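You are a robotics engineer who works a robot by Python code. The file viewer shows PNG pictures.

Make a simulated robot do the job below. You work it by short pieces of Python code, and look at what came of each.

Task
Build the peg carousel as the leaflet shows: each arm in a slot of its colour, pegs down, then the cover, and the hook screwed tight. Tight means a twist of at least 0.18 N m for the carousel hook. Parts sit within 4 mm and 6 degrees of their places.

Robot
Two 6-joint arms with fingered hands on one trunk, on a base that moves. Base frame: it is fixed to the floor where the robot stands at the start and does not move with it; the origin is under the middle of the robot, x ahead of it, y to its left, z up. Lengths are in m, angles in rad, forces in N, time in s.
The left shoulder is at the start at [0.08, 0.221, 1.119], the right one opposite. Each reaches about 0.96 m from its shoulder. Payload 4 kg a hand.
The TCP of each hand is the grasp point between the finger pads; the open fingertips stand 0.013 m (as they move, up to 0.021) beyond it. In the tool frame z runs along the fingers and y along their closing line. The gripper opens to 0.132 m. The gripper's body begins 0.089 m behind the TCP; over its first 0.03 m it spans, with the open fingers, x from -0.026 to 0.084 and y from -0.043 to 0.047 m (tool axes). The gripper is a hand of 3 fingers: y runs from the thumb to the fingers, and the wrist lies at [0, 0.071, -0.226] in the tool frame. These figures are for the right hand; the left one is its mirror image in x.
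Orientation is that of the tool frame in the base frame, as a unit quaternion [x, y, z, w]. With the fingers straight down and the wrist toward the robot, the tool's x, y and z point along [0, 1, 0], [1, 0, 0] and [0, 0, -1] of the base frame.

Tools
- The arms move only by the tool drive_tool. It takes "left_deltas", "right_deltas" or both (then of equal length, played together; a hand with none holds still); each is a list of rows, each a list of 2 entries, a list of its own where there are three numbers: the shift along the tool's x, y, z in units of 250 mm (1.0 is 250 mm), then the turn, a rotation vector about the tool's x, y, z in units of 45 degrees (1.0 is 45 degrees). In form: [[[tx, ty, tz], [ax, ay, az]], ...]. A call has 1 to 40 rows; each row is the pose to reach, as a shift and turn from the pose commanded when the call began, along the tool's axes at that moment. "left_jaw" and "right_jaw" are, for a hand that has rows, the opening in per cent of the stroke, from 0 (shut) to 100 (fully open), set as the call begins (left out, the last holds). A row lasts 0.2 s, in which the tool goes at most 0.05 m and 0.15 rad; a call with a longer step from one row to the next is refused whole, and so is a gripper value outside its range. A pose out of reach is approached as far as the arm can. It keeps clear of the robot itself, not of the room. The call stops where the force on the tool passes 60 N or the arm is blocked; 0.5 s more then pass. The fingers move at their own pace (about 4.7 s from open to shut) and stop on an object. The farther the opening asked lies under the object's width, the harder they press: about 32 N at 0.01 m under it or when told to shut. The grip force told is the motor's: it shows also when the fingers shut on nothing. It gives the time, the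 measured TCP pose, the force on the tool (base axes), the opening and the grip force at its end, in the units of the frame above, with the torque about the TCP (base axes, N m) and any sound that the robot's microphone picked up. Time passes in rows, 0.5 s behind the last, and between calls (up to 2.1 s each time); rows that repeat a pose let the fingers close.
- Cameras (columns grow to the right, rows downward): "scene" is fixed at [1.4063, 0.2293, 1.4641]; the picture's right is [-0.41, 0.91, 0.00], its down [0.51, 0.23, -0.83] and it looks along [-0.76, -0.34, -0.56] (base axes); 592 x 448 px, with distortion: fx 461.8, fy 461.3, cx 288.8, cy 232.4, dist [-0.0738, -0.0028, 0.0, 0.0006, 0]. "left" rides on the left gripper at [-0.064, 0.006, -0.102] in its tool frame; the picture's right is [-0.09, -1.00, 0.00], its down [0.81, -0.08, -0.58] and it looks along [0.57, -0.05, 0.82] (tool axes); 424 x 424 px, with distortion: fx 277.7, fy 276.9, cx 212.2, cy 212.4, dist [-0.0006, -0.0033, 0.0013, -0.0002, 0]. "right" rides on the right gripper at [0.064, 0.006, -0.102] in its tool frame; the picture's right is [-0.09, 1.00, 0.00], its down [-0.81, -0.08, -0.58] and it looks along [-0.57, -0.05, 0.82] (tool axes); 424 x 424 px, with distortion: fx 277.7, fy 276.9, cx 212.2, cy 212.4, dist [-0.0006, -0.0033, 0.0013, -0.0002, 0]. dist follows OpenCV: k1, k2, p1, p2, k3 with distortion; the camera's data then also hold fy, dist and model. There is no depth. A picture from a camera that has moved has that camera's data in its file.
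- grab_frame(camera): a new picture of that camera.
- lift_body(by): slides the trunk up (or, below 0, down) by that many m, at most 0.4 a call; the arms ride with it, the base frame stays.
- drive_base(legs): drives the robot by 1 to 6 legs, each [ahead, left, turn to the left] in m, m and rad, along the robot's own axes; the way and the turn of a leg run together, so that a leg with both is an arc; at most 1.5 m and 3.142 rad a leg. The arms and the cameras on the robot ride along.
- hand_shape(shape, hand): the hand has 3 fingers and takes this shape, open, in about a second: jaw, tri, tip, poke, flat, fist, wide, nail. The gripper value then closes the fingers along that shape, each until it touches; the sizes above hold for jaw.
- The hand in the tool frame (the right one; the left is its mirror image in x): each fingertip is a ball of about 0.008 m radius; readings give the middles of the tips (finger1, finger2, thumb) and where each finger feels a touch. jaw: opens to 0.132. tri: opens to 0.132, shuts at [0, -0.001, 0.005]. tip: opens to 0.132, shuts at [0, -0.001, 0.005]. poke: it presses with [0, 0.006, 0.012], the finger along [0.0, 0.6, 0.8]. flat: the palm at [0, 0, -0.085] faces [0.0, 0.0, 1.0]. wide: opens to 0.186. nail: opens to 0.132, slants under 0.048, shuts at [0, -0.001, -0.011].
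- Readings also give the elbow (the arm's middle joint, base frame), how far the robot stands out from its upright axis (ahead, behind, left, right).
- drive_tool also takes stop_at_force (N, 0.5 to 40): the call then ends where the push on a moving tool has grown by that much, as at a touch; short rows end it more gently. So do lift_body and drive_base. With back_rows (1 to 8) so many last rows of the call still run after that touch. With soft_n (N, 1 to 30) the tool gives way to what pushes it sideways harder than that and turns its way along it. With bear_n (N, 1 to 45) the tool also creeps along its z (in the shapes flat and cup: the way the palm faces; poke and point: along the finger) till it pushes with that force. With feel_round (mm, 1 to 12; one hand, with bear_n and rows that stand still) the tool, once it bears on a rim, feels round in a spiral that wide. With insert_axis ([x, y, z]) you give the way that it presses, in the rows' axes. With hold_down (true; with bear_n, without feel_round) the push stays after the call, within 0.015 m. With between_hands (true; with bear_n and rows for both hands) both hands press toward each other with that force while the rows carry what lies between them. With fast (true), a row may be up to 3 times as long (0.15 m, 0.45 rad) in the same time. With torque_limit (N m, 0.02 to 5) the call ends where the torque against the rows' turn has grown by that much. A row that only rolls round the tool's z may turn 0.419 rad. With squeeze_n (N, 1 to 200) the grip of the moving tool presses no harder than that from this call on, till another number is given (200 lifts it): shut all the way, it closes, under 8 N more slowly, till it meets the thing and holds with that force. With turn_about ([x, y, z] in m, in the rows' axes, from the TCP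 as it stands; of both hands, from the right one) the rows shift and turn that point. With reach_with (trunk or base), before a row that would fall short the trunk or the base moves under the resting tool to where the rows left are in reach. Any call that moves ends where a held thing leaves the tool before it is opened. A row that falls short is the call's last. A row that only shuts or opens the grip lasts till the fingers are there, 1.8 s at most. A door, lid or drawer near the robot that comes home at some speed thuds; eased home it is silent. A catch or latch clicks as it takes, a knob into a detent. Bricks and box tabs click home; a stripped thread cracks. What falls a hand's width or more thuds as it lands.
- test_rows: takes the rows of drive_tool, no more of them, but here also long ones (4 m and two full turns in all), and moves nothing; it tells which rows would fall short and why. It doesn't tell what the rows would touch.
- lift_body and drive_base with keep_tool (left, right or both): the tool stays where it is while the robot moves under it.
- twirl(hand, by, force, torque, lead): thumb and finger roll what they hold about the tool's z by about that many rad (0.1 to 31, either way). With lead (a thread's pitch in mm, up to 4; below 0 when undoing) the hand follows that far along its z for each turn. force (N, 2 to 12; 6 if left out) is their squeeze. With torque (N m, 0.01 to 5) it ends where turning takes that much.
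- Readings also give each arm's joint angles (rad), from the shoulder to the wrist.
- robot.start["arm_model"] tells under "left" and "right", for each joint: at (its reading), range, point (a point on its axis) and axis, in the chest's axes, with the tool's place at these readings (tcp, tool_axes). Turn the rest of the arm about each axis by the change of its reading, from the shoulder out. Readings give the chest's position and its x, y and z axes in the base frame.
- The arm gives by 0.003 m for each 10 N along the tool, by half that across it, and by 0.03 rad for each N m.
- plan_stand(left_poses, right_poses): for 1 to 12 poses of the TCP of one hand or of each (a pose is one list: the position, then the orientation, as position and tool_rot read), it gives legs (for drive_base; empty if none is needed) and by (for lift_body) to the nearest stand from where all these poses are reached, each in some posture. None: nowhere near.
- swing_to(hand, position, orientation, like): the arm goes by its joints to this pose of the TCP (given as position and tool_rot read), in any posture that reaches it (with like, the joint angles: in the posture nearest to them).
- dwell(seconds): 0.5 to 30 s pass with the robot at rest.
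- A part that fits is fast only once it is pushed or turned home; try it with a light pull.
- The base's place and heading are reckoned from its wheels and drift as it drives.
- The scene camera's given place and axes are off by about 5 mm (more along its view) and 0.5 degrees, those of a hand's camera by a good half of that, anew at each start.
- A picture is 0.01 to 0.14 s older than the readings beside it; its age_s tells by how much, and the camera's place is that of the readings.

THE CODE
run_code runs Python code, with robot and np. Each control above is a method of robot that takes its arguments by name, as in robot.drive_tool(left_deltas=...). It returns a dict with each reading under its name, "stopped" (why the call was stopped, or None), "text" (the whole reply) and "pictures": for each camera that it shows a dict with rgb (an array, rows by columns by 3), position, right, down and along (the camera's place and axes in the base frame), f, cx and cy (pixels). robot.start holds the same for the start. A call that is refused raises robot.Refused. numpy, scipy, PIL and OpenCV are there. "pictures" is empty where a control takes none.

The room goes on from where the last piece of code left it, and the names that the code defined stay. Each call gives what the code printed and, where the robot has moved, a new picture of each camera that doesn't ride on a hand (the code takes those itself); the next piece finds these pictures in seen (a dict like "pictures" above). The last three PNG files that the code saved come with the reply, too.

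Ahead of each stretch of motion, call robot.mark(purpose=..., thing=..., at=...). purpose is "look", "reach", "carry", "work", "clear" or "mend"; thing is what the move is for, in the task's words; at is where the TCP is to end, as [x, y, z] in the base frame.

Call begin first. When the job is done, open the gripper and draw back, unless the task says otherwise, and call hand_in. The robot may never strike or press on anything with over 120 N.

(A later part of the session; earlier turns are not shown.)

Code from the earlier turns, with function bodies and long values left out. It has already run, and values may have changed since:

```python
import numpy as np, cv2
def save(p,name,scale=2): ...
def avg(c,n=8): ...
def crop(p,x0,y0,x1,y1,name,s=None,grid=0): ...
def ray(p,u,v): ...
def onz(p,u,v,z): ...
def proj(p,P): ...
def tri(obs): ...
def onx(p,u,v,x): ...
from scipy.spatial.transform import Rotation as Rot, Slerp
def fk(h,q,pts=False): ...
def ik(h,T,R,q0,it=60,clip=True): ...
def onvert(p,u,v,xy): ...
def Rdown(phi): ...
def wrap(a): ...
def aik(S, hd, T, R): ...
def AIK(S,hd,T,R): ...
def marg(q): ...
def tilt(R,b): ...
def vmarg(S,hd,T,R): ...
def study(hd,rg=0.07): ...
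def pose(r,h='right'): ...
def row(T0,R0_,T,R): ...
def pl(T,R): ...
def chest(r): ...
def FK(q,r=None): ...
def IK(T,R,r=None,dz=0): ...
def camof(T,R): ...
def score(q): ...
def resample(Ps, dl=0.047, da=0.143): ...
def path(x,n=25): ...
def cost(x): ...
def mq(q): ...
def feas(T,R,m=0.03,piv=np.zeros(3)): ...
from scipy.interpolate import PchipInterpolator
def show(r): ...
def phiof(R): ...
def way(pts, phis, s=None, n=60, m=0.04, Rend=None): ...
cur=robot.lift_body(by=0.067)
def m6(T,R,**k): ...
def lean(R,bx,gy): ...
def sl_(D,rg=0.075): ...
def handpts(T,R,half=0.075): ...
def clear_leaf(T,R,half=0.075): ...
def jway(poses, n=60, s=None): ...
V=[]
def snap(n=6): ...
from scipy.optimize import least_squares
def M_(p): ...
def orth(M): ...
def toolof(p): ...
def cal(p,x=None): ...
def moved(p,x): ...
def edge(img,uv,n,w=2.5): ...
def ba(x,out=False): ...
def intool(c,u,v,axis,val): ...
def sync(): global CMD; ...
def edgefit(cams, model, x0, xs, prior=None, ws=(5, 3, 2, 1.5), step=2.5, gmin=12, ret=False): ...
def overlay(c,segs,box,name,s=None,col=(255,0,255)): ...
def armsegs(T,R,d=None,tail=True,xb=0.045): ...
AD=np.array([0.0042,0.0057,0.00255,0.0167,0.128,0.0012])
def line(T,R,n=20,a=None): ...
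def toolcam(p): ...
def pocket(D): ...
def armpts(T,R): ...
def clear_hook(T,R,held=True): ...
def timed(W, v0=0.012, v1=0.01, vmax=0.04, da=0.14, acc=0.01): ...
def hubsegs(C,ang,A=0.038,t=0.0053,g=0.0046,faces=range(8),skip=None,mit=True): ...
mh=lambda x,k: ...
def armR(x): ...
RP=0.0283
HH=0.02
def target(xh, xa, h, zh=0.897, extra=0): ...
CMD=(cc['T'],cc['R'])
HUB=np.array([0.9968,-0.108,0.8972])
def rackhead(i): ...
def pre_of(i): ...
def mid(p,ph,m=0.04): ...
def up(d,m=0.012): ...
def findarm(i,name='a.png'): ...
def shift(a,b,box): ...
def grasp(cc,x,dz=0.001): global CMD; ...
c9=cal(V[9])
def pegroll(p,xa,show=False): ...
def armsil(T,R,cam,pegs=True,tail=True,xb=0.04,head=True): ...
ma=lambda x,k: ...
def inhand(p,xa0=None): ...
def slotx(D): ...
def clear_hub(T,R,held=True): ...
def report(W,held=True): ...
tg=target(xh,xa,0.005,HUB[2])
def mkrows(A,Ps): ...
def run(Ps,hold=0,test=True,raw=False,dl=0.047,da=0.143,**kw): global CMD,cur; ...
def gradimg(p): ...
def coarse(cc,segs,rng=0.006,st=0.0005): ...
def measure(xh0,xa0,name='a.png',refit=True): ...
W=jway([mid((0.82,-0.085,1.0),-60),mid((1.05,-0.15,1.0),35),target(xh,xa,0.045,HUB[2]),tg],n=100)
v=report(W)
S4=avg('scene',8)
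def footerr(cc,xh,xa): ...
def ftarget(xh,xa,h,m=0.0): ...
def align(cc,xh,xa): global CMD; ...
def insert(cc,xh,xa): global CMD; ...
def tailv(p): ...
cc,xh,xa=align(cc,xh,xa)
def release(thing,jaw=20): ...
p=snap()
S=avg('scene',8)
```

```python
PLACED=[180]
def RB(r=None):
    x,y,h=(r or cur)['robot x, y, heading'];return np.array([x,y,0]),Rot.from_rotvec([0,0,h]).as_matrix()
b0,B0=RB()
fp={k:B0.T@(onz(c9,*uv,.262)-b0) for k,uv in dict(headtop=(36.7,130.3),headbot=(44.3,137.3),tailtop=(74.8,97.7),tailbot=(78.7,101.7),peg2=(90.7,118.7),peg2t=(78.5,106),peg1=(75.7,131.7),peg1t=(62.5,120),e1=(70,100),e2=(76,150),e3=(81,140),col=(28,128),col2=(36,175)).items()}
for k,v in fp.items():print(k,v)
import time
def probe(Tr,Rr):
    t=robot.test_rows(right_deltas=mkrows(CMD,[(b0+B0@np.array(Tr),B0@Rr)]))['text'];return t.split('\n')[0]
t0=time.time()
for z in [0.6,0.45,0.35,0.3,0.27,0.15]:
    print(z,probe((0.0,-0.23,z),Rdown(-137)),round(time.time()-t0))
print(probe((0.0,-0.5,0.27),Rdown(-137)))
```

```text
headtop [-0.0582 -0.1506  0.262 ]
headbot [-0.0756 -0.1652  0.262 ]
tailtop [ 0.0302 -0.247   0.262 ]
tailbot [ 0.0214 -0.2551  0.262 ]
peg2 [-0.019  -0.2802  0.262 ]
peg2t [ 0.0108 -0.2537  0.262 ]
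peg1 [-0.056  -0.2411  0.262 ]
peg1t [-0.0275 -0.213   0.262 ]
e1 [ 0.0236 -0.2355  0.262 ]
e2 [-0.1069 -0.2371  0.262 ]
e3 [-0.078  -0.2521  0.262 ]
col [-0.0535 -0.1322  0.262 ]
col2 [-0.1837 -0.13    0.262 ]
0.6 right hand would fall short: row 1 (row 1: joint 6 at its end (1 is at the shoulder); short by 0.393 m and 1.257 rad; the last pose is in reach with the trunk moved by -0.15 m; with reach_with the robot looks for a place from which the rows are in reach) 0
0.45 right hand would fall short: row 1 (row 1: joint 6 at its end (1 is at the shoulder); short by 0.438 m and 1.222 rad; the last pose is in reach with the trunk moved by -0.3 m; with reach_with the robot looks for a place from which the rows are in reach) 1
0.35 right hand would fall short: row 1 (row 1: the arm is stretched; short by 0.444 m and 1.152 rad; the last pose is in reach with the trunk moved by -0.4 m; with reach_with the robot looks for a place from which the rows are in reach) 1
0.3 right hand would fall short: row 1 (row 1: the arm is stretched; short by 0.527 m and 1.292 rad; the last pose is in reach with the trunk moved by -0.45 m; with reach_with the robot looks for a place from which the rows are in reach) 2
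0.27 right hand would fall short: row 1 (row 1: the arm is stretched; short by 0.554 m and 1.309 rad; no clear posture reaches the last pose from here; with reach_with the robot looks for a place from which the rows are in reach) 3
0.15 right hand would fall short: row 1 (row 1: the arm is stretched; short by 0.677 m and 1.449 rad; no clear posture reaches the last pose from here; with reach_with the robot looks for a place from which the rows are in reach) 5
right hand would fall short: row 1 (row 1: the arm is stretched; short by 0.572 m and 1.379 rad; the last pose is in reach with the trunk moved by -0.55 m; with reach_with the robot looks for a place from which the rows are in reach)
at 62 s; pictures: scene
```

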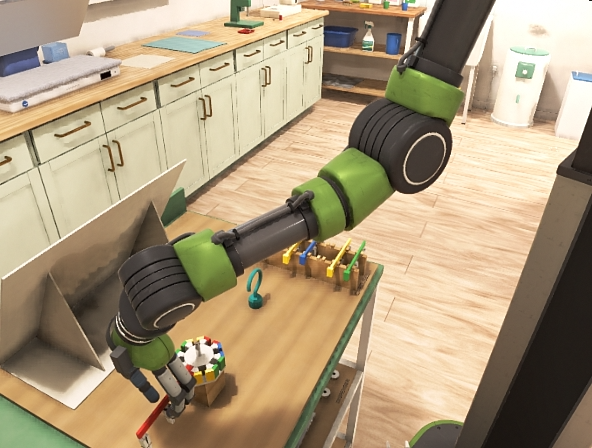

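```python
def okp(Tr,Rr):
    t=probe(Tr,Rr);return ('trunk moved' in t) or ('another posture' in t) or t.startswith('every')
def bis(f,good,bad,n=6):
    if not f(good):return None
    for _ in range(n):
        m=(good+bad)/2
        if f(m):good=m
        else:bad=m
    return round(good,4)
for ph in (-137,42):
    print(ph,'min z over base',bis(lambda z:okp((0.0,-0.22,z),Rdown(ph)),0.31,0.246))
print('min y beside, closing along x',bis(lambda y:okp((0.0,y,0.262),Rdown(0)),-0.35,-0.222,7))
def Raxes(y,z):
    y=np.array(y,float);z=np.array(z,float);z/=np.linalg.norm(z);y-=z*(y@z);y/=np.linalg.norm(y);return np.stack([np.cross(y,z),y,z],1)
print('min y horizontal',bis(lambda y:okp((0.0,y,0.262),Raxes((0,0,1),(0,1,0))),-0.35,-0.222,7))
```

```text
-137 min z over base 0.273
42 min z over base 0.274
min y beside, closing along x -0.316
min y horizontal -0.311
at 62 s; pictures: scene
```

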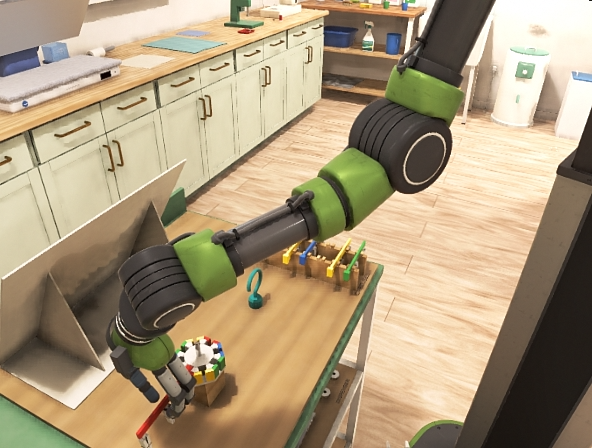

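```python
for x_ in (-0.1,0.1,0.2,0.27):
    print(x_,'min y',bis(lambda y:okp((x_,y,0.25),Rdown(0)),-0.35,-0.094,8))
for y_ in (-0.17,-0.25,-0.27,-0.285,-0.3,-0.31):
    print(y_,'min z',bis(lambda z:okp((0.0,y_,z),Rdown(0)),0.30,0.236,7))
print(cur['stands out'])
```

```text
-0.1 min y -0.31
0.1 min y -0.298
0.2 min y -0.254
0.27 min y -0.188
-0.17 min z 0.273
-0.25 min z 0.2735
-0.27 min z 0.273
-0.285 min z 0.273
-0.3 min z 0.273
-0.31 min z 0.273
[0.807, 0.29, 0.292, 0.461]
at 62 s; pictures: scene
```

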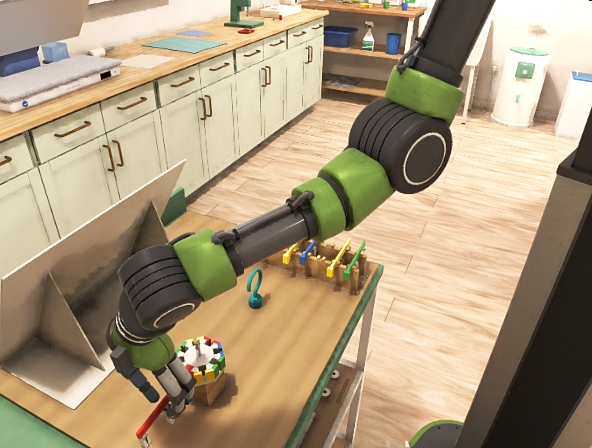

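```python
run(timed(line(CMD[0]+[0,0,0.08],CMD[1]),v0=0.012,v1=0.02),raw=True)
robot.mark(purpose='mend',thing='fallen red arm',at=[0.1,0.3,0.33])
b0,B0=RB();d=B0.T@np.array([-0.5,0.0,0])
STAND=np.array(cur['robot x, y, heading'])
cur=robot.drive_base(legs=[[float(d[0]),float(d[1]),0]]);show(cur);print(cur['robot x, y, heading']);sync()
b0,B0=RB()
def toW(Tr,Rr): b0,B0=RB();return b0+B0@np.array(Tr,float),B0@Rr
def NIK(T,R,q0,dz=0,clip=False):
    c,C=chest(cur);return ik('right',C.T@(np.array(T)-c-[0,0,dz]),C.T@R,q0,clip=clip)
for dz in (-0.45,-0.5,-0.55,-0.6):
    q=np.array([-0.75,-0.6,0,1.0,1.0,-0.8,1.0])
    for Tr,ph in [((-0.05,-0.18,0.33),-48),((-0.068,-0.155,0.273),-48),((0.011,-0.135,0.273),-100),((0,-0.2,0.273),-100)]:
        q,e=NIK(*toW(Tr,tilt(Rdown(ph),18)),q,dz);print(dz,q,round(e,4))
S=avg('scene',8);crop(S,360,250,480,370,'b.png',grid=10)
```

```text
t 62.8 stop None T [ 1.086  -0.1117  0.9755] phi 88.37 z [-0.0021  0.1317 -0.9913] F [-0.8, 0.0, 0.8] M [0.0, -0.03, 0.01] open 0.0286 grip 0.0 q [0.288, 0.227, 0.0, 1.401, -0.475, -1.311, -2.135] chest z 1.5853
    right joints allow a turn about the tool's z of : [1.396, -0.698]
t 65.9 stop None T [ 0.5908 -0.1162  0.9737] phi 87.89 z [-0.0056  0.1318 -0.9913] F [0.7, 0.4, 0.8] M [-0.03, 0.01, 0.01] open 0.0286 grip 0.0 q [0.286, 0.23, 0.0, 1.398, -0.475, -1.311, -2.135] chest z 1.5849
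[0.221, 0.4417, -0.359]
-0.45 [-0.9827 -0.7383  0.      1.3007  1.4423 -0.9759  0.6721] 0.0
-0.45 [-0.5548 -0.5539  0.      0.9456  1.1816 -1.123   0.4284] 0.0
-0.45 [-0.4797 -0.5907  0.      0.9054  2.0226 -0.8458  0.3326] 0.0
-0.45 [-0.8233 -0.622   0.      0.8237  2.4807 -0.848   0.1439] 0.0001
-0.5 [-0.9819 -0.8621  0.      1.5431  1.3641 -0.9961  0.8124] 0.0
-0.5 [-0.5544 -0.7133  0.      1.2655  1.1168 -1.189   0.5883] 0.0
-0.5 [-0.4794 -0.7592  0.      1.235   1.8812 -0.7856  0.5381] 0.0
-0.5 [-0.8229 -0.8066  0.      1.1757  2.3697 -0.7214  0.2996] 0.0001
-0.55 [-0.9812 -0.9712  0.      1.7527  1.302  -1.0203  0.9276] 0.0
-0.55 [-0.554  -0.8393  0.      1.5141  1.0762 -1.2452  0.7044] 0.0
-0.55 [-0.4793 -0.8918  0.      1.4868  1.7616 -0.756   0.7045] 0.0001
-0.55 [-0.8225 -0.9487  0.      1.4343  2.2638 -0.6423  0.4354] 0.0001
-0.6 [-0.9804 -1.0717  0.      1.9411  1.2514 -1.0463  1.0254] 0.0
-0.6 [-0.5536 -0.9492  0.      1.7271  1.048  -1.2957  0.7986] 0.0
-0.6 [-0.4787 -1.0083  0.      1.7008  1.6576 -0.7429  0.8459] 0.0001
-0.6 [-0.8222 -1.0736  0.      1.6507  2.1594 -0.5875  0.5628] 0.0001
at 66 s; pictures: scene, b.png
```

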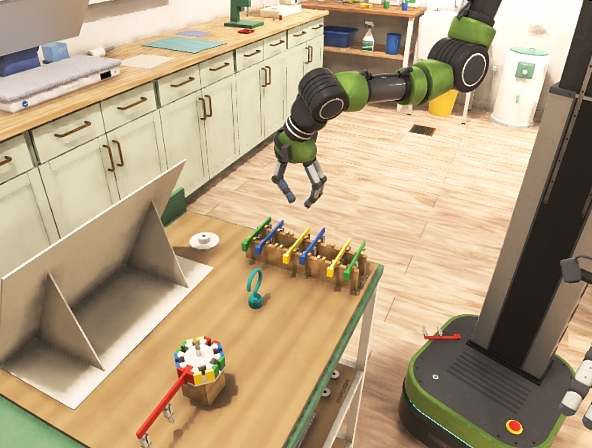

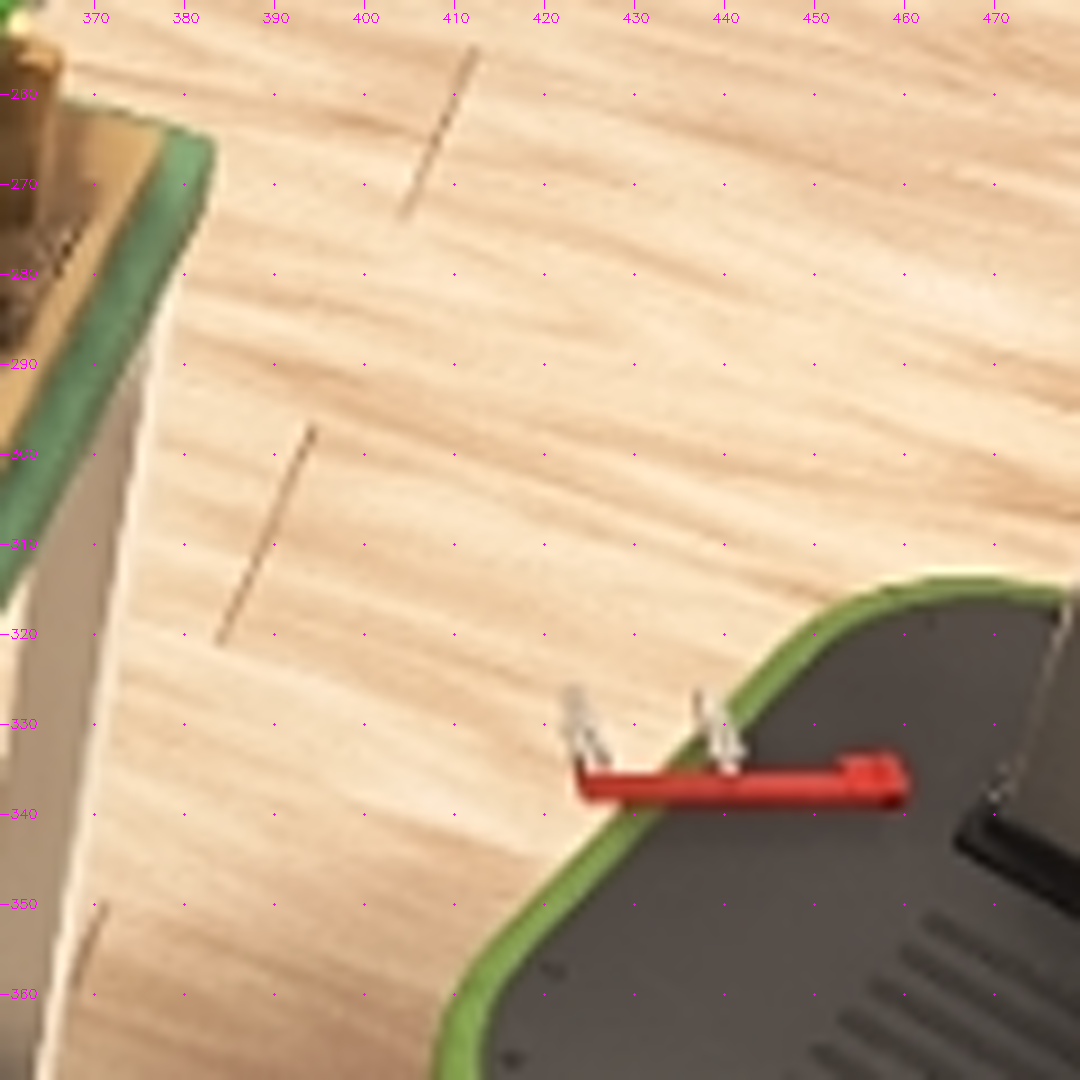

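```python
def qway(Qs,end=None,n=80):
    Qs=np.array([np.array(cur['right_joint angles'])]+list(Qs));Qs[0]=NIK(*CMD,Qs[0])[0]
    s=np.r_[0,np.cumsum(np.linalg.norm(np.diff(Qs,axis=0),axis=1)**.7)]
    return [FK(q) for q in PchipInterpolator(s,Qs)(np.linspace(0,s[-1],n+1)[1:])]
def clear_table(T,R,extra=None):
    Pp,rr=handpts(T,R,0.02)
    if extra is not None:Pp=np.vstack([Pp,T+extra@R.T]);rr=np.r_[rr,[0.007]*len(extra)]
    d=np.maximum(0,np.stack([0.52-Pp[:,0],Pp[:,1]-0.09,Pp[:,2]-0.88],1));return (np.linalg.norm(d,axis=1)-rr).min()
qh,e=NIK(*toW((-0.055,-0.17,0.355),tilt(Rdown(-48),18)),[-0.75,-0.6,0,1.0,1.0,-0.8,1.0],-0.4);print(qh,e)
W=qway([qh]);print(min(clear_table(*w) for w in W))
for T,R in W[::10]:print(T,B0.T@(T-b0),R[:,2])
Ps=timed(W,da=0.13);print(len(Ps),robot.test_rows(right_deltas=mkrows(CMD,Ps[:40]))['text'])
```

```text
[-0.8422 -0.661   0.      1.1623  1.3666 -1.0361  0.587 ] 1.2870535279219843e-05
-0.009
[ 0.5957 -0.1028  0.9662] [ 0.5421 -0.3781  0.9662] [ 0.0176  0.1555 -0.9877]
[0.6273 0.0332 0.9096] [ 0.5239 -0.2397  0.9096] [ 0.225   0.3836 -0.8957]
[0.622  0.1563 0.8733] [ 0.4757 -0.1263  0.8733] [ 0.3754  0.5432 -0.751 ]
[0.5854 0.2533 0.8468] [ 0.4074 -0.0484  0.8468] [ 0.4835  0.6047 -0.633 ]
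[0.5231 0.319  0.8212] [ 0.3259 -0.0088  0.8212] [ 0.5447  0.5835 -0.6025]
[0.4382 0.3538 0.7934] [ 0.2342 -0.006   0.7934] [ 0.5299  0.5158 -0.6733]
[0.3339 0.3599 0.7674] [ 0.1345 -0.0369  0.7674] [ 0.4065  0.4326 -0.8048]
[0.2167 0.3397 0.7522] [ 0.0318 -0.097   0.7522] [ 0.1686  0.3509 -0.9211]
31 right hand would fall short: row 28, 29, 30, 31 (row 28: the arm would meet the robot's body; short by 0.015 m and 0.052 rad; another posture of the arm reaches the last pose; with reach_with the robot looks for a place from which the rows are in reach)
right fingertips at the last pose, as now bent (base frame): [[0.127, 0.289, 0.743], [0.105, 0.281, 0.743], [0.101, 0.322, 0.758]]
at 66 s; pictures: scene
```

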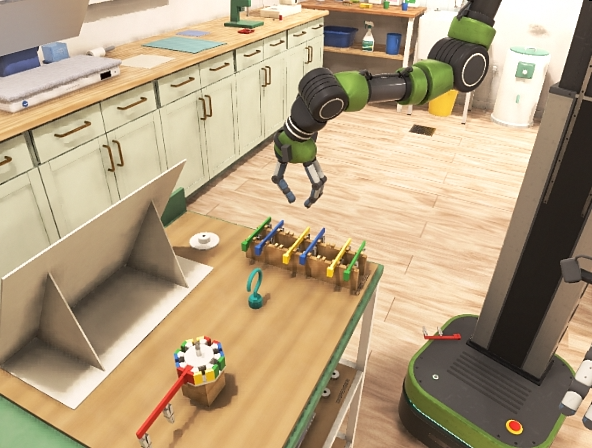

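```python
qm=np.array([0.1,-0.55,0,1.75,0.25,-1.2,-0.9])
W=qway([qm,qh]);print(min(clear_table(*w) for w in W))
for T,R in W[::8]:print(T,B0.T@(T-b0),R[:,2],B0.T@(T+R@[0,.071,-.226]-b0))
Ps=timed(W,da=0.13);print(len(Ps),robot.test_rows(right_deltas=mkrows(CMD,Ps[:40]))['text'])
```

```text
-0.003786236843269327
[ 0.5859 -0.1055  0.9657] [ 0.5339 -0.3841  0.9657] [ 0.0191  0.1487 -0.9887] [ 0.521  -0.35    1.1998]
[ 0.547  -0.0123  0.9165] [ 0.4648 -0.3105  0.9165] [ 0.2103  0.2769 -0.9376] [ 0.435  -0.319   1.1514]
[0.507  0.0797 0.8897] [ 0.395  -0.2384  0.8897] [ 0.3746  0.3706 -0.85  ] [ 0.3523 -0.2859  1.1179]
[0.4732 0.155  0.8821] [ 0.3368 -0.1798  0.8821] [ 0.5157  0.4095 -0.7526] [ 0.2821 -0.2585  1.0987]
[0.4559 0.2045 0.8859] [ 0.3033 -0.1396  0.8859] [ 0.6364  0.3886 -0.6665] [ 0.2346 -0.2401  1.0891]
[0.4582 0.2321 0.8918] [ 0.2957 -0.113   0.8918] [ 0.7271  0.3279 -0.6033] [ 0.2128 -0.2278  1.0817]
[0.4427 0.2659 0.8823] [ 0.2693 -0.0867  0.8823] [ 0.7419  0.2898 -0.6048] [ 0.1888 -0.2141  1.0651]
[0.3989 0.3036 0.8558] [ 0.2151 -0.0668  0.8558] [ 0.6713  0.29   -0.6822] [ 0.1564 -0.2042  1.0397]
[0.3224 0.3328 0.8179] [ 0.1332 -0.0664  0.8179] [ 0.4965  0.3176 -0.8079] [ 0.1156 -0.2064  1.0083]
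[0.2157 0.3355 0.7793] [ 0.0324 -0.1013  0.7793] [ 0.2072  0.331  -0.9206] [ 0.0709 -0.2295  0.9748]
31 right hand would fall short: row 28, 29, 30, 31 (row 28: the arm would meet the robot's body; short by 0.007 m and 0.017 rad; another posture of the arm reaches the last pose; with reach_with the robot looks for a place from which the rows are in reach)
right fingertips at the last pose, as now bent (base frame): [[0.127, 0.289, 0.743], [0.105, 0.281, 0.743], [0.101, 0.322, 0.758]]
at 66 s; pictures: scene
```

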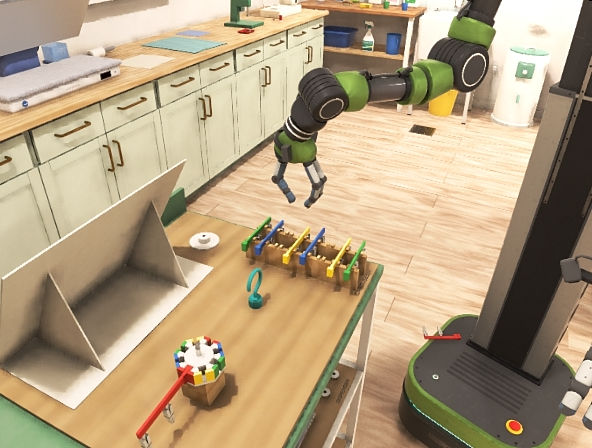

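```python
qh,e=NIK(*toW((-0.065,-0.175,0.355),tilt(Rdown(-48),18)),qh,-0.4);print(qh,e)
W=qway([np.array([0.25,-0.35,0,1.9,0.0,-1.75,-0.9]),np.array([-0.6,-0.65,0,1.45,0.6,-1.25,0.3]),qh]);print(min(clear_table(*w) for w in W))
for T,R in W[::8]:print(T,B0.T@(T-b0),R[:,2],B0.T@(T+R@[0,.071,-.226]-b0))
Ps=timed(W,da=0.13);print(len(Ps),robot.test_rows(right_deltas=mkrows(CMD,Ps[:40]))['text'])
```

```text
[-0.7903 -0.6737  0.      1.1547  1.3354 -1.0556  0.558 ] 3.5162571518630887e-06
0.06456900574912819
[ 0.5857 -0.1058  0.9721] [ 0.5338 -0.3844  0.9721] [ 0.0176  0.1532 -0.9881] [ 0.5232 -0.3507  1.2064]
[ 0.5507 -0.027   0.968 ] [ 0.4734 -0.3229  0.968 ] [ 0.2046  0.2707 -0.9407] [ 0.4574 -0.3298  1.2042]
[0.5189 0.0389 0.9663] [ 0.4204 -0.2724  0.9663] [ 0.3525  0.3085 -0.8836] [ 0.3975 -0.3091  1.1993]
[0.4899 0.0916 0.9587] [ 0.3747 -0.2334  0.9587] [ 0.4502  0.2958 -0.8425] [ 0.3471 -0.2908  1.1868]
[0.4637 0.1389 0.9358] [ 0.3336 -0.1983  0.9358] [ 0.4948  0.2608 -0.829 ] [ 0.3058 -0.2697  1.16  ]
[0.4236 0.2106 0.8872] [ 0.2709 -0.1452  0.8872] [ 0.4558  0.2493 -0.8545] [ 0.2575 -0.2228  1.1106]
[0.3443 0.2699 0.831 ] [ 0.1758 -0.1175  0.831 ] [ 0.3512  0.2354 -0.9063] [ 0.1881 -0.1909  1.056 ]
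[0.2513 0.2869 0.7878] [ 0.0827 -0.1343  0.7878] [ 0.2221  0.2004 -0.9542] [ 0.1219 -0.1978  1.0126]
[0.1863 0.2898 0.7661] [ 0.0209 -0.1544  0.7661] [ 0.1055  0.1933 -0.9755] [ 0.0828 -0.2206  0.9849]
[0.1315 0.2949 0.7569] [-0.0322 -0.1689  0.7569] [-0.0247  0.2268 -0.9736] [ 0.0513 -0.2498  0.9632]
30 every row is in reach
right fingertips at the last pose, as now bent (base frame): [[0.116, 0.288, 0.743], [0.093, 0.279, 0.743], [0.09, 0.321, 0.758]]
at 66 s; pictures: scene
```

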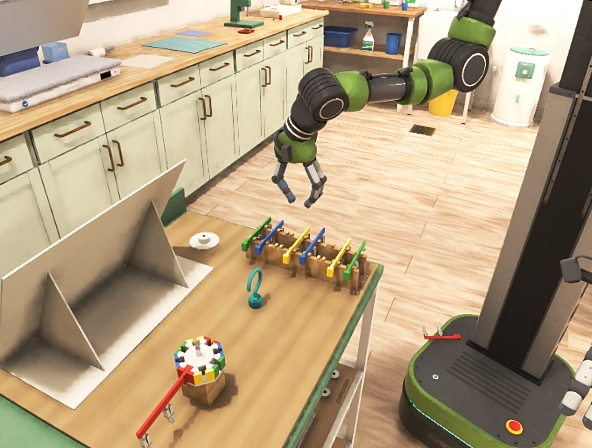

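```python
run(Ps,raw=True,test=False)
assert not cur['stopped'] and np.abs(np.array(cur['right_joint angles'])-qh).max()<0.3
cur=robot.lift_body(by=-0.4);show(cur);sync()
p=snap();crop(p,0,0,424,424,'a.png',s=3,grid=20)
```

```text
t 73.1 stop None T [0.098  0.3015 0.755 ] phi -68.61 z [-0.1061  0.2856 -0.9524] F [-0.9, 0.4, 0.6] M [0.03, 0.0, -0.02] open 0.0286 grip 0.2 q [-0.775, -0.677, 0.0, 1.168, 1.318, -1.059, 0.562] chest z 1.5841
    right joints allow a turn about the tool's z of : [0.349, -0.873]
t 78.4 stop None T [0.0973 0.3013 0.3558] phi -68.62 z [-0.1084  0.2871 -0.9517] F [0.9, -0.1, -0.3] M [0.02, 0.01, -0.02] open 0.0286 grip 0.0 q [-0.784, -0.675, 0.0, 1.162, 1.328, -1.058, 0.56] chest z 1.1847
view 14
at 78 s; pictures: scene, a.png
```

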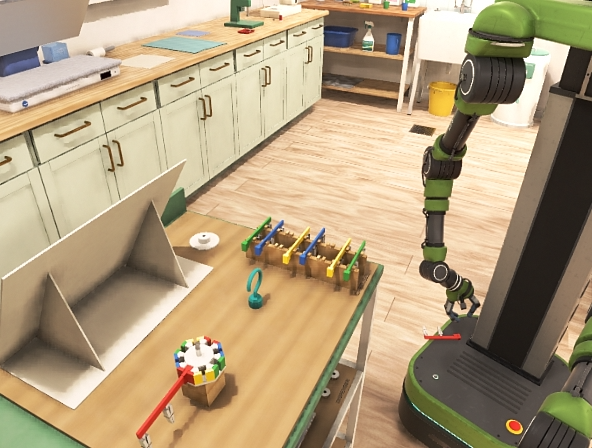

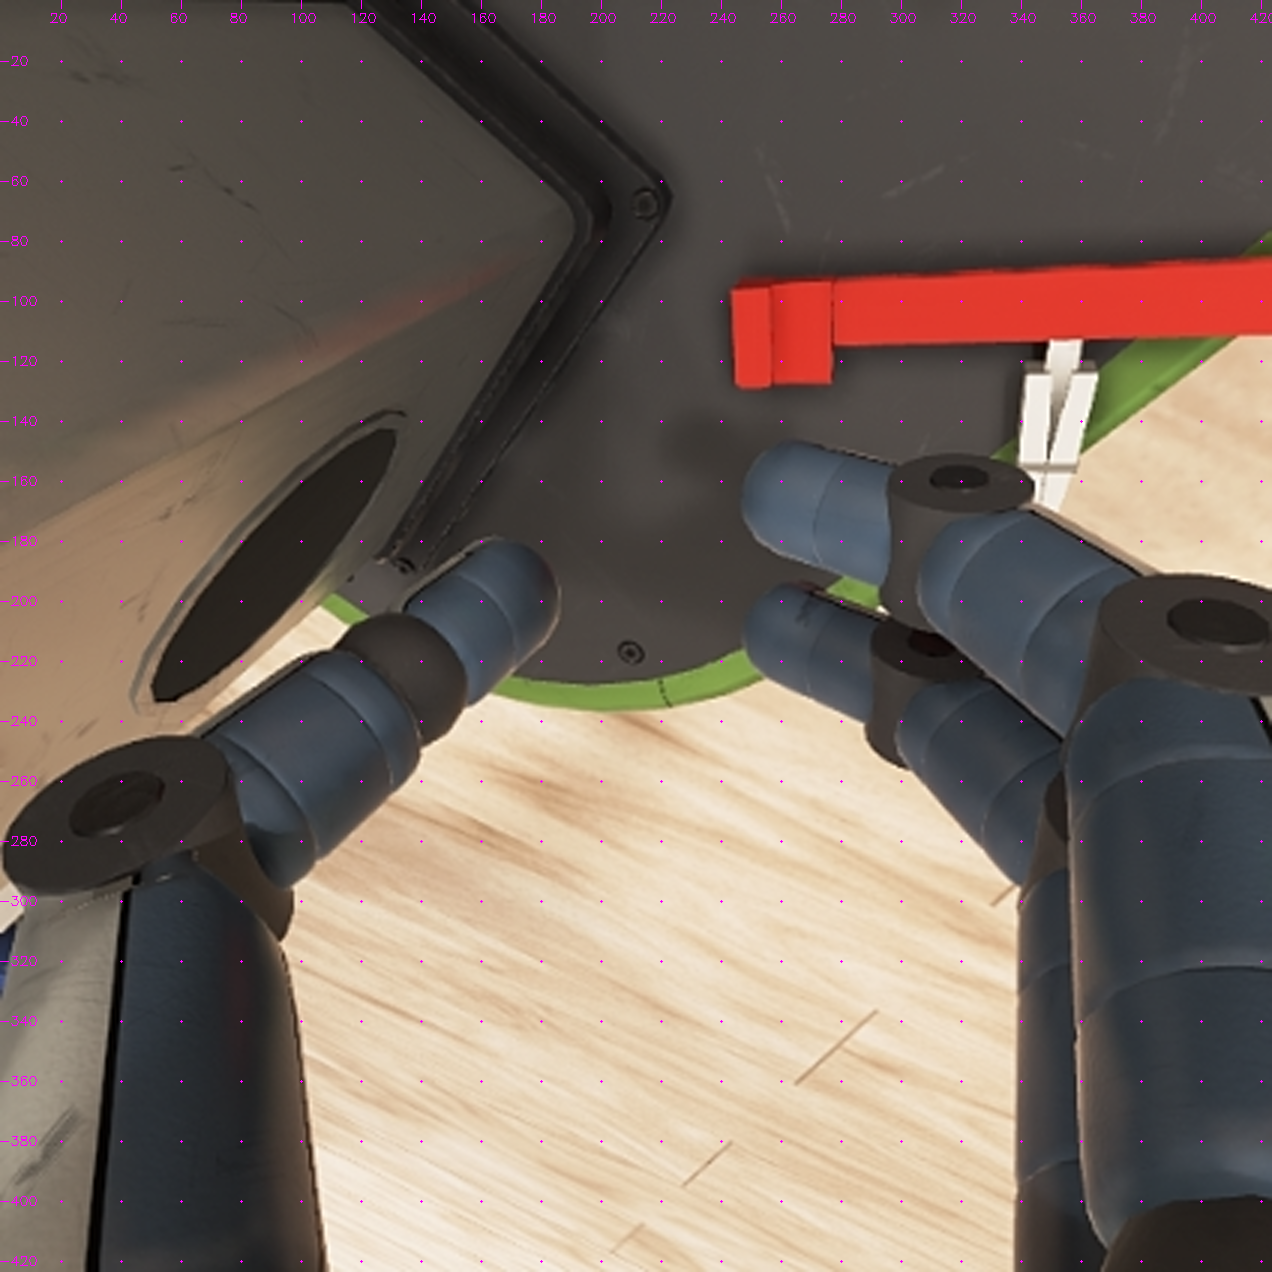

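```python
def toR(P): b0,B0=RB();return (np.array(P)-b0)@B0
cc=cal(V[14])
for z in (0.2615,0.265):
    f={k:toR(onz(cc,*uv,z-dz)) for k,uv,dz in [('h0',(243.2,96),0),('h1',(256,95.3),0),('h2',(256.3,128.3),0),('h3',(244.5,129),0),('n0',(277,93),.003),('n1',(276.5,127),.003),('b0',(280,93.5),.003),('b1',(280,114.7),.003),('b2',(420,87),.003),('b3',(420,111.2),.003),('p',(354,117),.004),('pl',(341.5,124.3),.001),('pr',(365,124),.001)]}
    print(z,{k:v[:2] for k,v in f.items()});print([round(np.linalg.norm((f[a]-f[b])[:2]),4) for a,b in [('h0','h1'),('h0','h3'),('h0','n0'),('b0','b1'),('b2','b3'),('h3','p'),('pl','pr')]],np.degrees(np.arctan2(*(f['b3']-f['b1'])[[1,0]])))
cur=robot.lift_body(by=-0.065);show(cur);sync()
p=snap();crop(p,0,0,424,424,'a.png',s=3,grid=20)
def okrows(Ps): return robot.test_rows(right_deltas=mkrows(CMD,Ps))['text']
for z in (0.278,0.274,0.27,0.265):
    T,R=toW((-0.07,-0.16,z),tilt(Rdown(-48),18));print(z,okrows(line(T,R,3)))
```

```text
0.2615 {'h0': array([-0.0593, -0.1531]), 'h1': array([-0.0535, -0.1592]), 'h2': array([-0.0695, -0.1737]), 'h3': array([-0.0755, -0.168 ]), 'n0': array([-0.0445, -0.1685]), 'n1': array([-0.0606, -0.1836]), 'b0': array([-0.0435, -0.1702]), 'b1': array([-0.0531, -0.1795]), 'b2': array([ 0.0083, -0.2253]), 'b3': array([ 0.001 , -0.2368]), 'p': array([-0.0243, -0.2142]), 'pl': array([-0.0315, -0.2116]), 'pr': array([-0.0224, -0.2212])}
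[np.float64(0.0084), np.float64(0.022), np.float64(0.0214), np.float64(0.0134), np.float64(0.0136), np.float64(0.069), np.float64(0.0132)] -46.64104229890237
0.265 {'h0': array([-0.0581, -0.1532]), 'h1': array([-0.0524, -0.1591]), 'h2': array([-0.0681, -0.1734]), 'h3': array([-0.074 , -0.1678]), 'n0': array([-0.0437, -0.1683]), 'n1': array([-0.0594, -0.1831]), 'b0': array([-0.0427, -0.1699]), 'b1': array([-0.052 , -0.1791]), 'b2': array([ 0.0082, -0.224 ]), 'b3': array([ 0.0011, -0.2353]), 'p': array([-0.0238, -0.2131]), 'pl': array([-0.0309, -0.2106]), 'pr': array([-0.022 , -0.2201])}
[np.float64(0.0083), np.float64(0.0216), np.float64(0.021), np.float64(0.0131), np.float64(0.0134), np.float64(0.0677), np.float64(0.013)] -46.64104229890237
t 79.7 stop None T [0.0968 0.301  0.2904] phi -68.5 z [-0.1086  0.287  -0.9518] F [0.8, 0.8, -0.1] M [-0.02, -0.03, 0.02] open 0.0286 grip 0.2 q [-0.789, -0.677, 0.0, 1.166, 1.33, -1.056, 0.564] chest z 1.1187
view 15
0.278 right hand would fall short: row 3 (row 3: the arm would meet the robot's body; short by 0.007 m and 0.0 rad; no clear posture reaches the last pose from here; it does with the base 0.0 m ahead and 0.2 to the left and the trunk moved by -0.15; with reach_with the robot looks for a place from which the rows are in reach)
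right fingertips at the last pose, as now bent (base frame): [[0.118, 0.303, 0.266], [0.096, 0.295, 0.266], [0.092, 0.336, 0.281]]
0.274 right hand would fall short: row 3 (row 3: the arm would meet the robot's body; short by 0.01 m and 0.0 rad; no clear posture reaches the last pose from here; it does with the base 0.0 m ahead and 0.2 to the left and the trunk moved by -0.15; with reach_with the robot looks for a place from which the rows are in reach)
right fingertips at the last pose, as now bent (base frame): [[0.118, 0.303, 0.262], [0.096, 0.295, 0.262], [0.092, 0.336, 0.277]]
0.27 right hand would fall short: row 2, 3 (row 2: the arm would meet the robot's body; short by 0.005 m and 0.0 rad; no clear posture reaches the last pose from here; it does with the base 0.0 m ahead and 0.2 to the left and the trunk moved by -0.15; with reach_with the robot looks for a place from which the rows are in reach)
right fingertips at the last pose, as now bent (base frame): [[0.118, 0.303, 0.258], [0.096, 0.295, 0.258], [0.092, 0.336, 0.273]]
0.265 right hand would fall short: row 2, 3 (row 2: the arm would meet the robot's body; short by 0.009 m and 0.0 rad; no clear posture reaches the last pose from here; it does with the base 0.0 m ahead and 0.2 to the left and the trunk moved by -0.15; with reach_with the robot looks for a place from which the rows are in reach)
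right fingertips at the last pose, as now bent (base frame): [[0.118, 0.303, 0.253], [0.096, 0.295, 0.253], [0.092, 0.336, 0.268]]
at 80 s; pictures: scene, a.png
```

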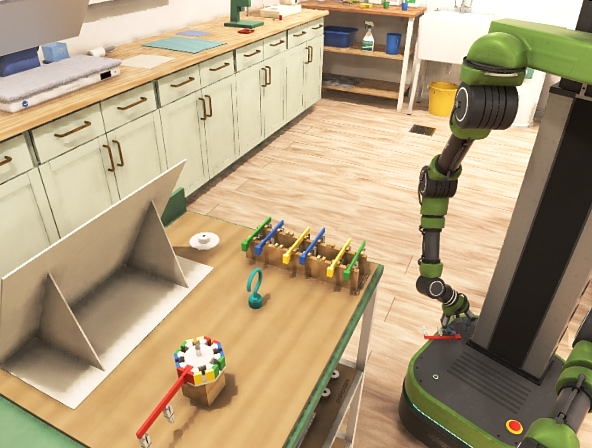

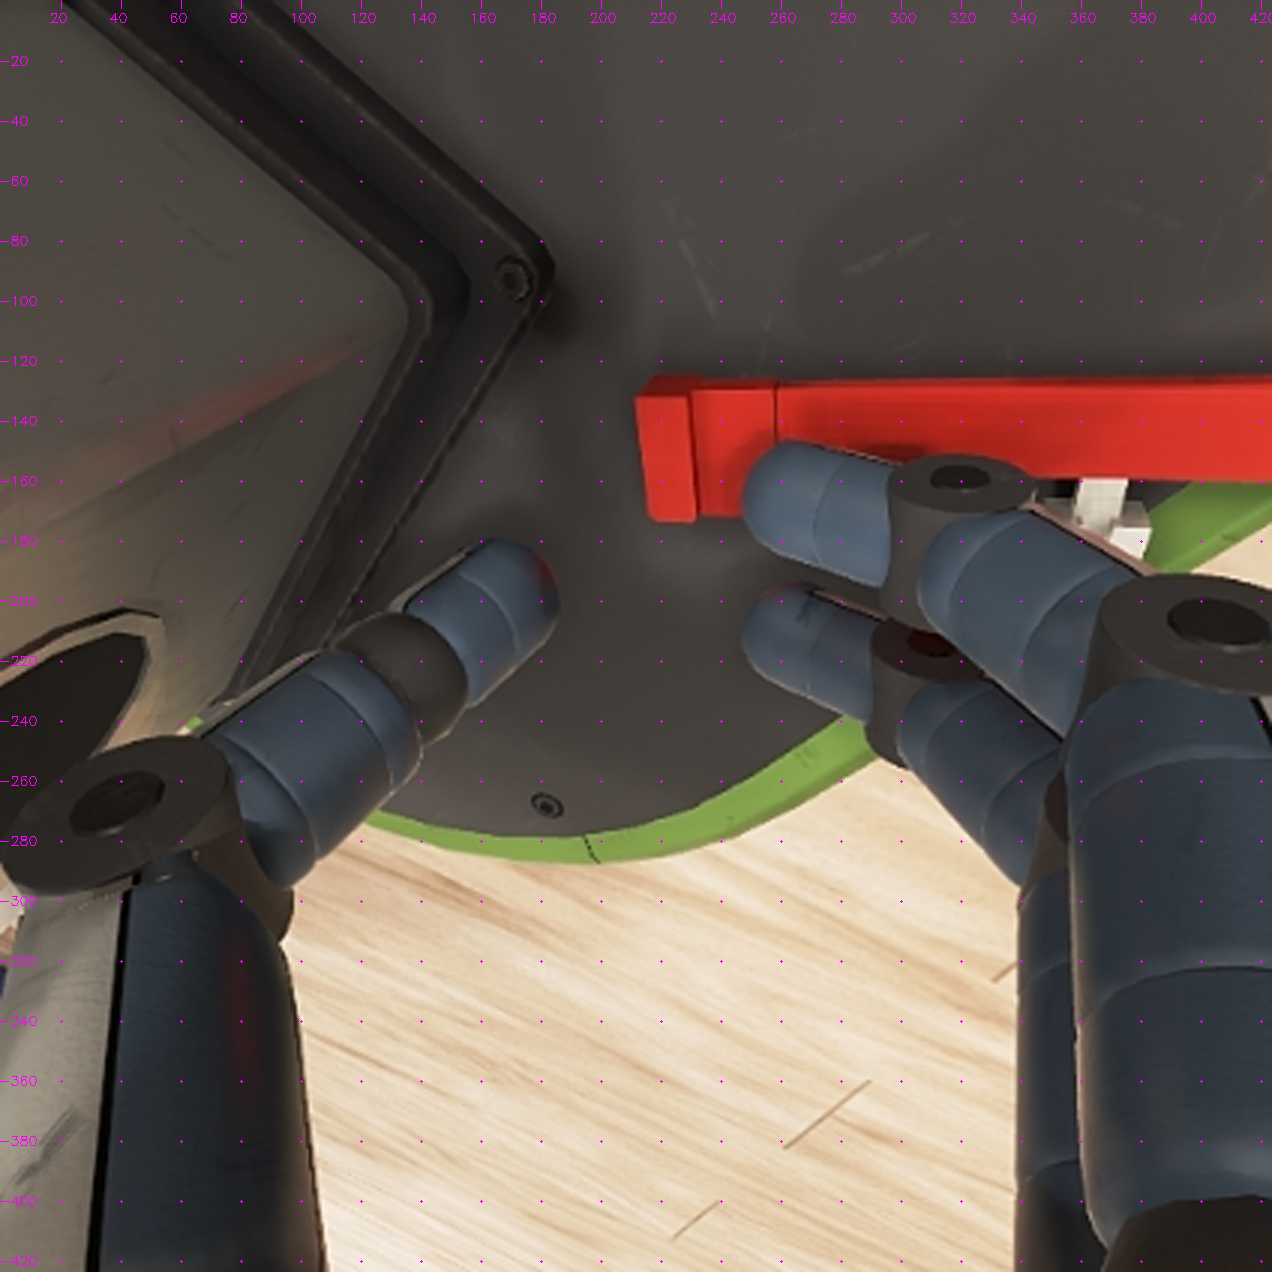

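```python
c1=cal(V[14]);c2=cal(V[15])
for a,b in [((243.2,96),(211,132)),((256,95.3),(228.7,131.3)),((256.3,128.3),(231.3,173.3)),((244.5,129),(215.3,172.7)),((277,93),(257.5,128.7)),((349,113),(359.5,159))]:
    X,e=tri([(c1,*a),(c2,*b)]);print(toR(X),e,toR(onz(c2,*b,0.2615)))
print(toR(c1['position']),toR(c2['position']))
tips=np.array(cur['right_fingertips']);fm=tips[:2].mean(0);print(tips)
def fpose(Pr,ph,b=18):
    R=tilt(Rdown(ph),b);return toW(np.array(Pr)-R@fm,R)
for xy,ph,b in [((-0.0645,-0.1635),-47,18),((-0.0645,-0.1635),-47,30),((-0.04,-0.19),-47,18),((-0.04,-0.19),-47,5),((0.011,-0.135),-100,18)]:
    f=lambda z:okrows(line(*fpose((*xy,0.28),ph,b),3)+[fpose((*xy,z),ph,b)]).startswith('every')
    print(xy,ph,b,bis(f,0.279,0.259,7))
```

```text
[-0.0573 -0.1536  0.2675] [0.0003, 0.0003] [-0.0604 -0.1537  0.2615]
[-0.0522 -0.1595  0.2658] [0.0004, 0.0004] [-0.0541 -0.16    0.2615]
[-0.067  -0.1736  0.2678] [0.0004, 0.0004] [-0.0706 -0.1749  0.2615]
[-0.0732 -0.1679  0.2668] [0.0002, 0.0002] [-0.0766 -0.1686  0.2615]
[-0.0431 -0.1686  0.2639] [0.0004, 0.0004] [-0.0439 -0.1692  0.2615]
[-0.0227 -0.2073  0.2684] [0.0005, 0.0005] [-0.0237 -0.2105  0.2615]
[ 0.0025 -0.157   0.4497] [ 0.0033 -0.1573  0.3855]
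[[ 0.0122  0.0207  0.0045]
 [-0.0119  0.0207  0.0055]
 [ 0.0001 -0.0225  0.0027]]
(-0.0645, -0.1635) -47 18 None
(-0.0645, -0.1635) -47 30 None
(-0.04, -0.19) -47 18 0.2679
(-0.04, -0.19) -47 5 0.2687
(0.011, -0.135) -100 18 None
at 80 s; pictures: scene
```

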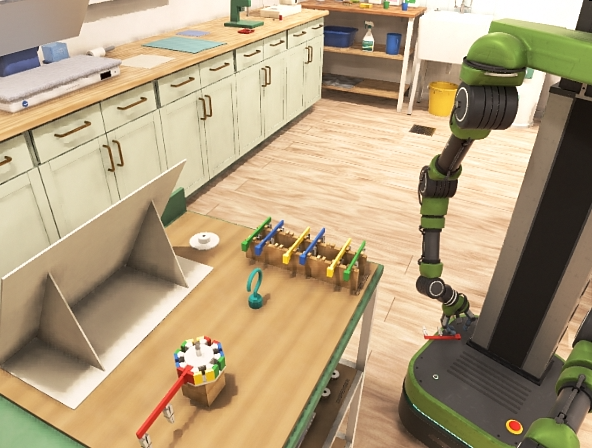

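```python
def Rlie(az):
    a=np.radians(az);X=-np.array([np.cos(a),np.sin(a),0]);Y=np.array([0,0,-1.]);return np.stack([X,Y,np.cross(X,Y)],1)
Rl=Rlie(-46.6);O=np.array([-0.0552,-0.1563,0.261]);print(Rl)
pegc=O+Rl@[-0.0605,0,0.037];print(pegc,Rl.T@(np.array([-0.0262,-0.215,0.261])-O))
def cpose(xy,z,ph):
    R=tilt(Rdown(ph),-2.5);return toW(np.array([xy[0],xy[1],z])-R@np.array([0,-0.0005,0.004]),R)
f=lambda z:okrows(line(*cpose(pegc,0.285,-46.6),4)+[cpose(pegc,z,-46.6)]).startswith('every')
zmin=bis(f,0.28,0.262,7);print(zmin)
W=line(*cpose(pegc,0.283,-46.6));W+=line(*cpose(pegc,zmin+0.0006,-46.6),a=W[-1])
run(timed(W,v0=0.012,v1=0.004,acc=0.005,vmax=0.025,da=0.1),raw=True)
p=snap();crop(p,0,0,424,424,'a.png',s=3,grid=20)
```

```text
[[-0.6871  0.     -0.7266]
 [ 0.7266  0.     -0.6871]
 [-0.     -1.     -0.    ]]
[-0.0405 -0.2257  0.261 ] [-0.0626  0.      0.0193]
0.2696
t 81.6 stop None T [0.1041 0.2442 0.2767] phi -67.38 z [ 0.0161 -0.0396 -0.9991] F [0.0, -0.5, 0.2] M [-0.01, 0.01, 0.02] open 0.0286 grip 0.1 q [-0.56, -0.752, 0.0, 1.271, 0.88, -0.888, 0.675] chest z 1.1189
    right joints allow a turn about the tool's z of : [1.745, -0.873]
view 16
at 82 s; pictures: scene, a.png
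```

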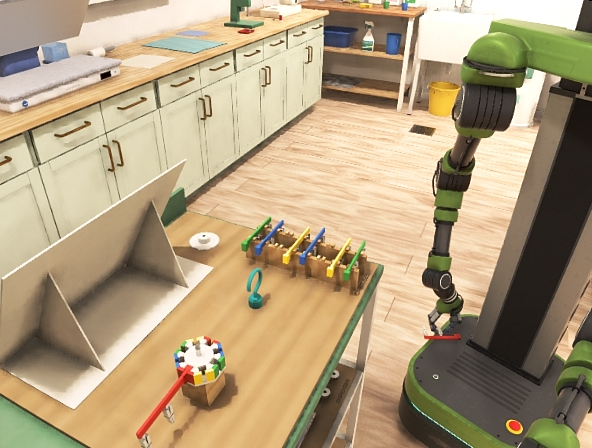

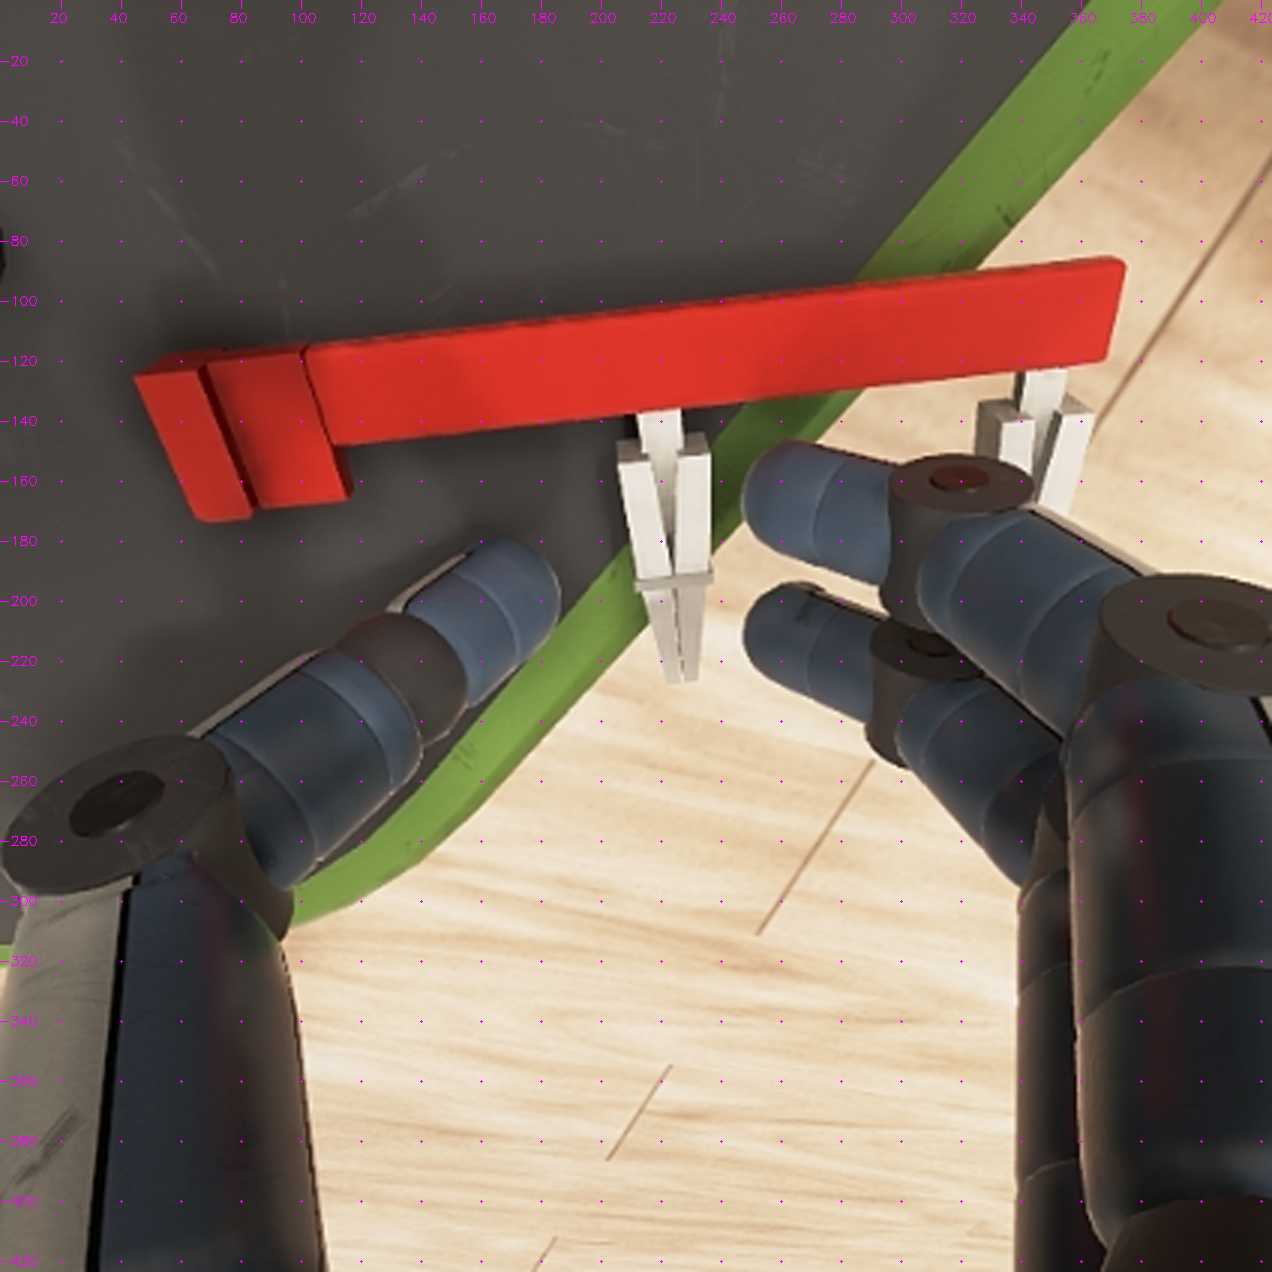

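```python
HH=0.022
KP=np.array([(0.0042,-0.0057,0),(-0.0042,-0.0057,0),(0.0042,-0.0057,HH),(-0.0042,-0.0057,HH),(-0.0167,-0.0025,HH),(-0.0167,-0.0025,0),(-0.128,-0.0025,0.0005),(-0.128,-0.0025,0.014)])
UV=np.array([(44.3,125.7),(64.7,123),(65.3,173.3),(83.3,171.7),(116,166),(100.7,115.3),(374.7,86),(368,120)])
def pnp(c,KP,UV,T0,R0_,sr=0.03):
    f=lambda x:np.r_[(proj(c,x[:3]+KP@(R0_@Rot.from_rotvec(x[3:]).as_matrix()).T)-UV).ravel()/0.7,x[3:]/sr]
    o=least_squares(f,np.r_[T0,0,0,0],x_scale=.01);print('res px',(o.fun[:-3]*.7).round(1));return o.x[:3],R0_@Rot.from_rotvec(o.x[3:]).as_matrix()
cc=cal(V[16]);Tw,Rw=pnp(cc,KP,UV,*toW(O,Rl),sr=np.array([0.01,0.1,0.02]))
print(toR(Tw),B0.T@Rw,'tips',toR(cc['T']+V[16]['tips']@cc['R'].T),'cmd',toR(CMD[0]),toR(cc['T']))
def inarm(c,u,v,Y):
    o,d=ray(c,u,v);o=Rw.T@(o-Tw);d=Rw.T@d;return o+d*(Y-o[1])/d[1]
print([inarm(cc,*uv,-0.0047) for uv in [(205.5,151),(236,148.5),(212,194),(236.5,192),(222,227),(232,226)]],inarm(cc,219,136,-.0025))
print('tips in arm frame',(cc['T']+V[16]['tips']@cc['R'].T-Tw)@Rw)
print('may sink',bis(lambda d:okrows([(CMD[0]-[0,0,d],CMD[1])]).startswith('every'),0,0.008,6))
```

```text
res px [-0.3 -1.2  0.5 -1.   0.8  1.   1.8  0.5 -0.9 -0.2 -1.7  0.8  0.4  0.2 -0.4 -0. ]
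[-0.0555 -0.155   0.2569] [[-0.6831 -0.0143 -0.7302]
 [ 0.7301  0.0127 -0.6832]
 [ 0.0191 -0.9998  0.0017]] tips [[-0.0166 -0.231   0.2704]
 [-0.0342 -0.2475  0.2694]
 [-0.055  -0.2078  0.2704]] cmd [-0.0403 -0.2259  0.2742] [-0.0398 -0.2242  0.274 ]
[array([-0.0576, -0.0047,  0.0189]), array([-0.0708, -0.0047,  0.0194]), array([-0.0583, -0.0047,  0.0409]), array([-0.07  , -0.0047,  0.0413]), array([-0.0615, -0.0047,  0.0615]), array([-0.0668, -0.0047,  0.0616])] [-0.064  -0.0025  0.0138]
tips in arm frame [[-0.0818 -0.015   0.0236]
 [-0.0819 -0.0139  0.0477]
 [-0.0386 -0.0141  0.0358]]
may sink 0.0031
at 82 s; pictures: scene
```

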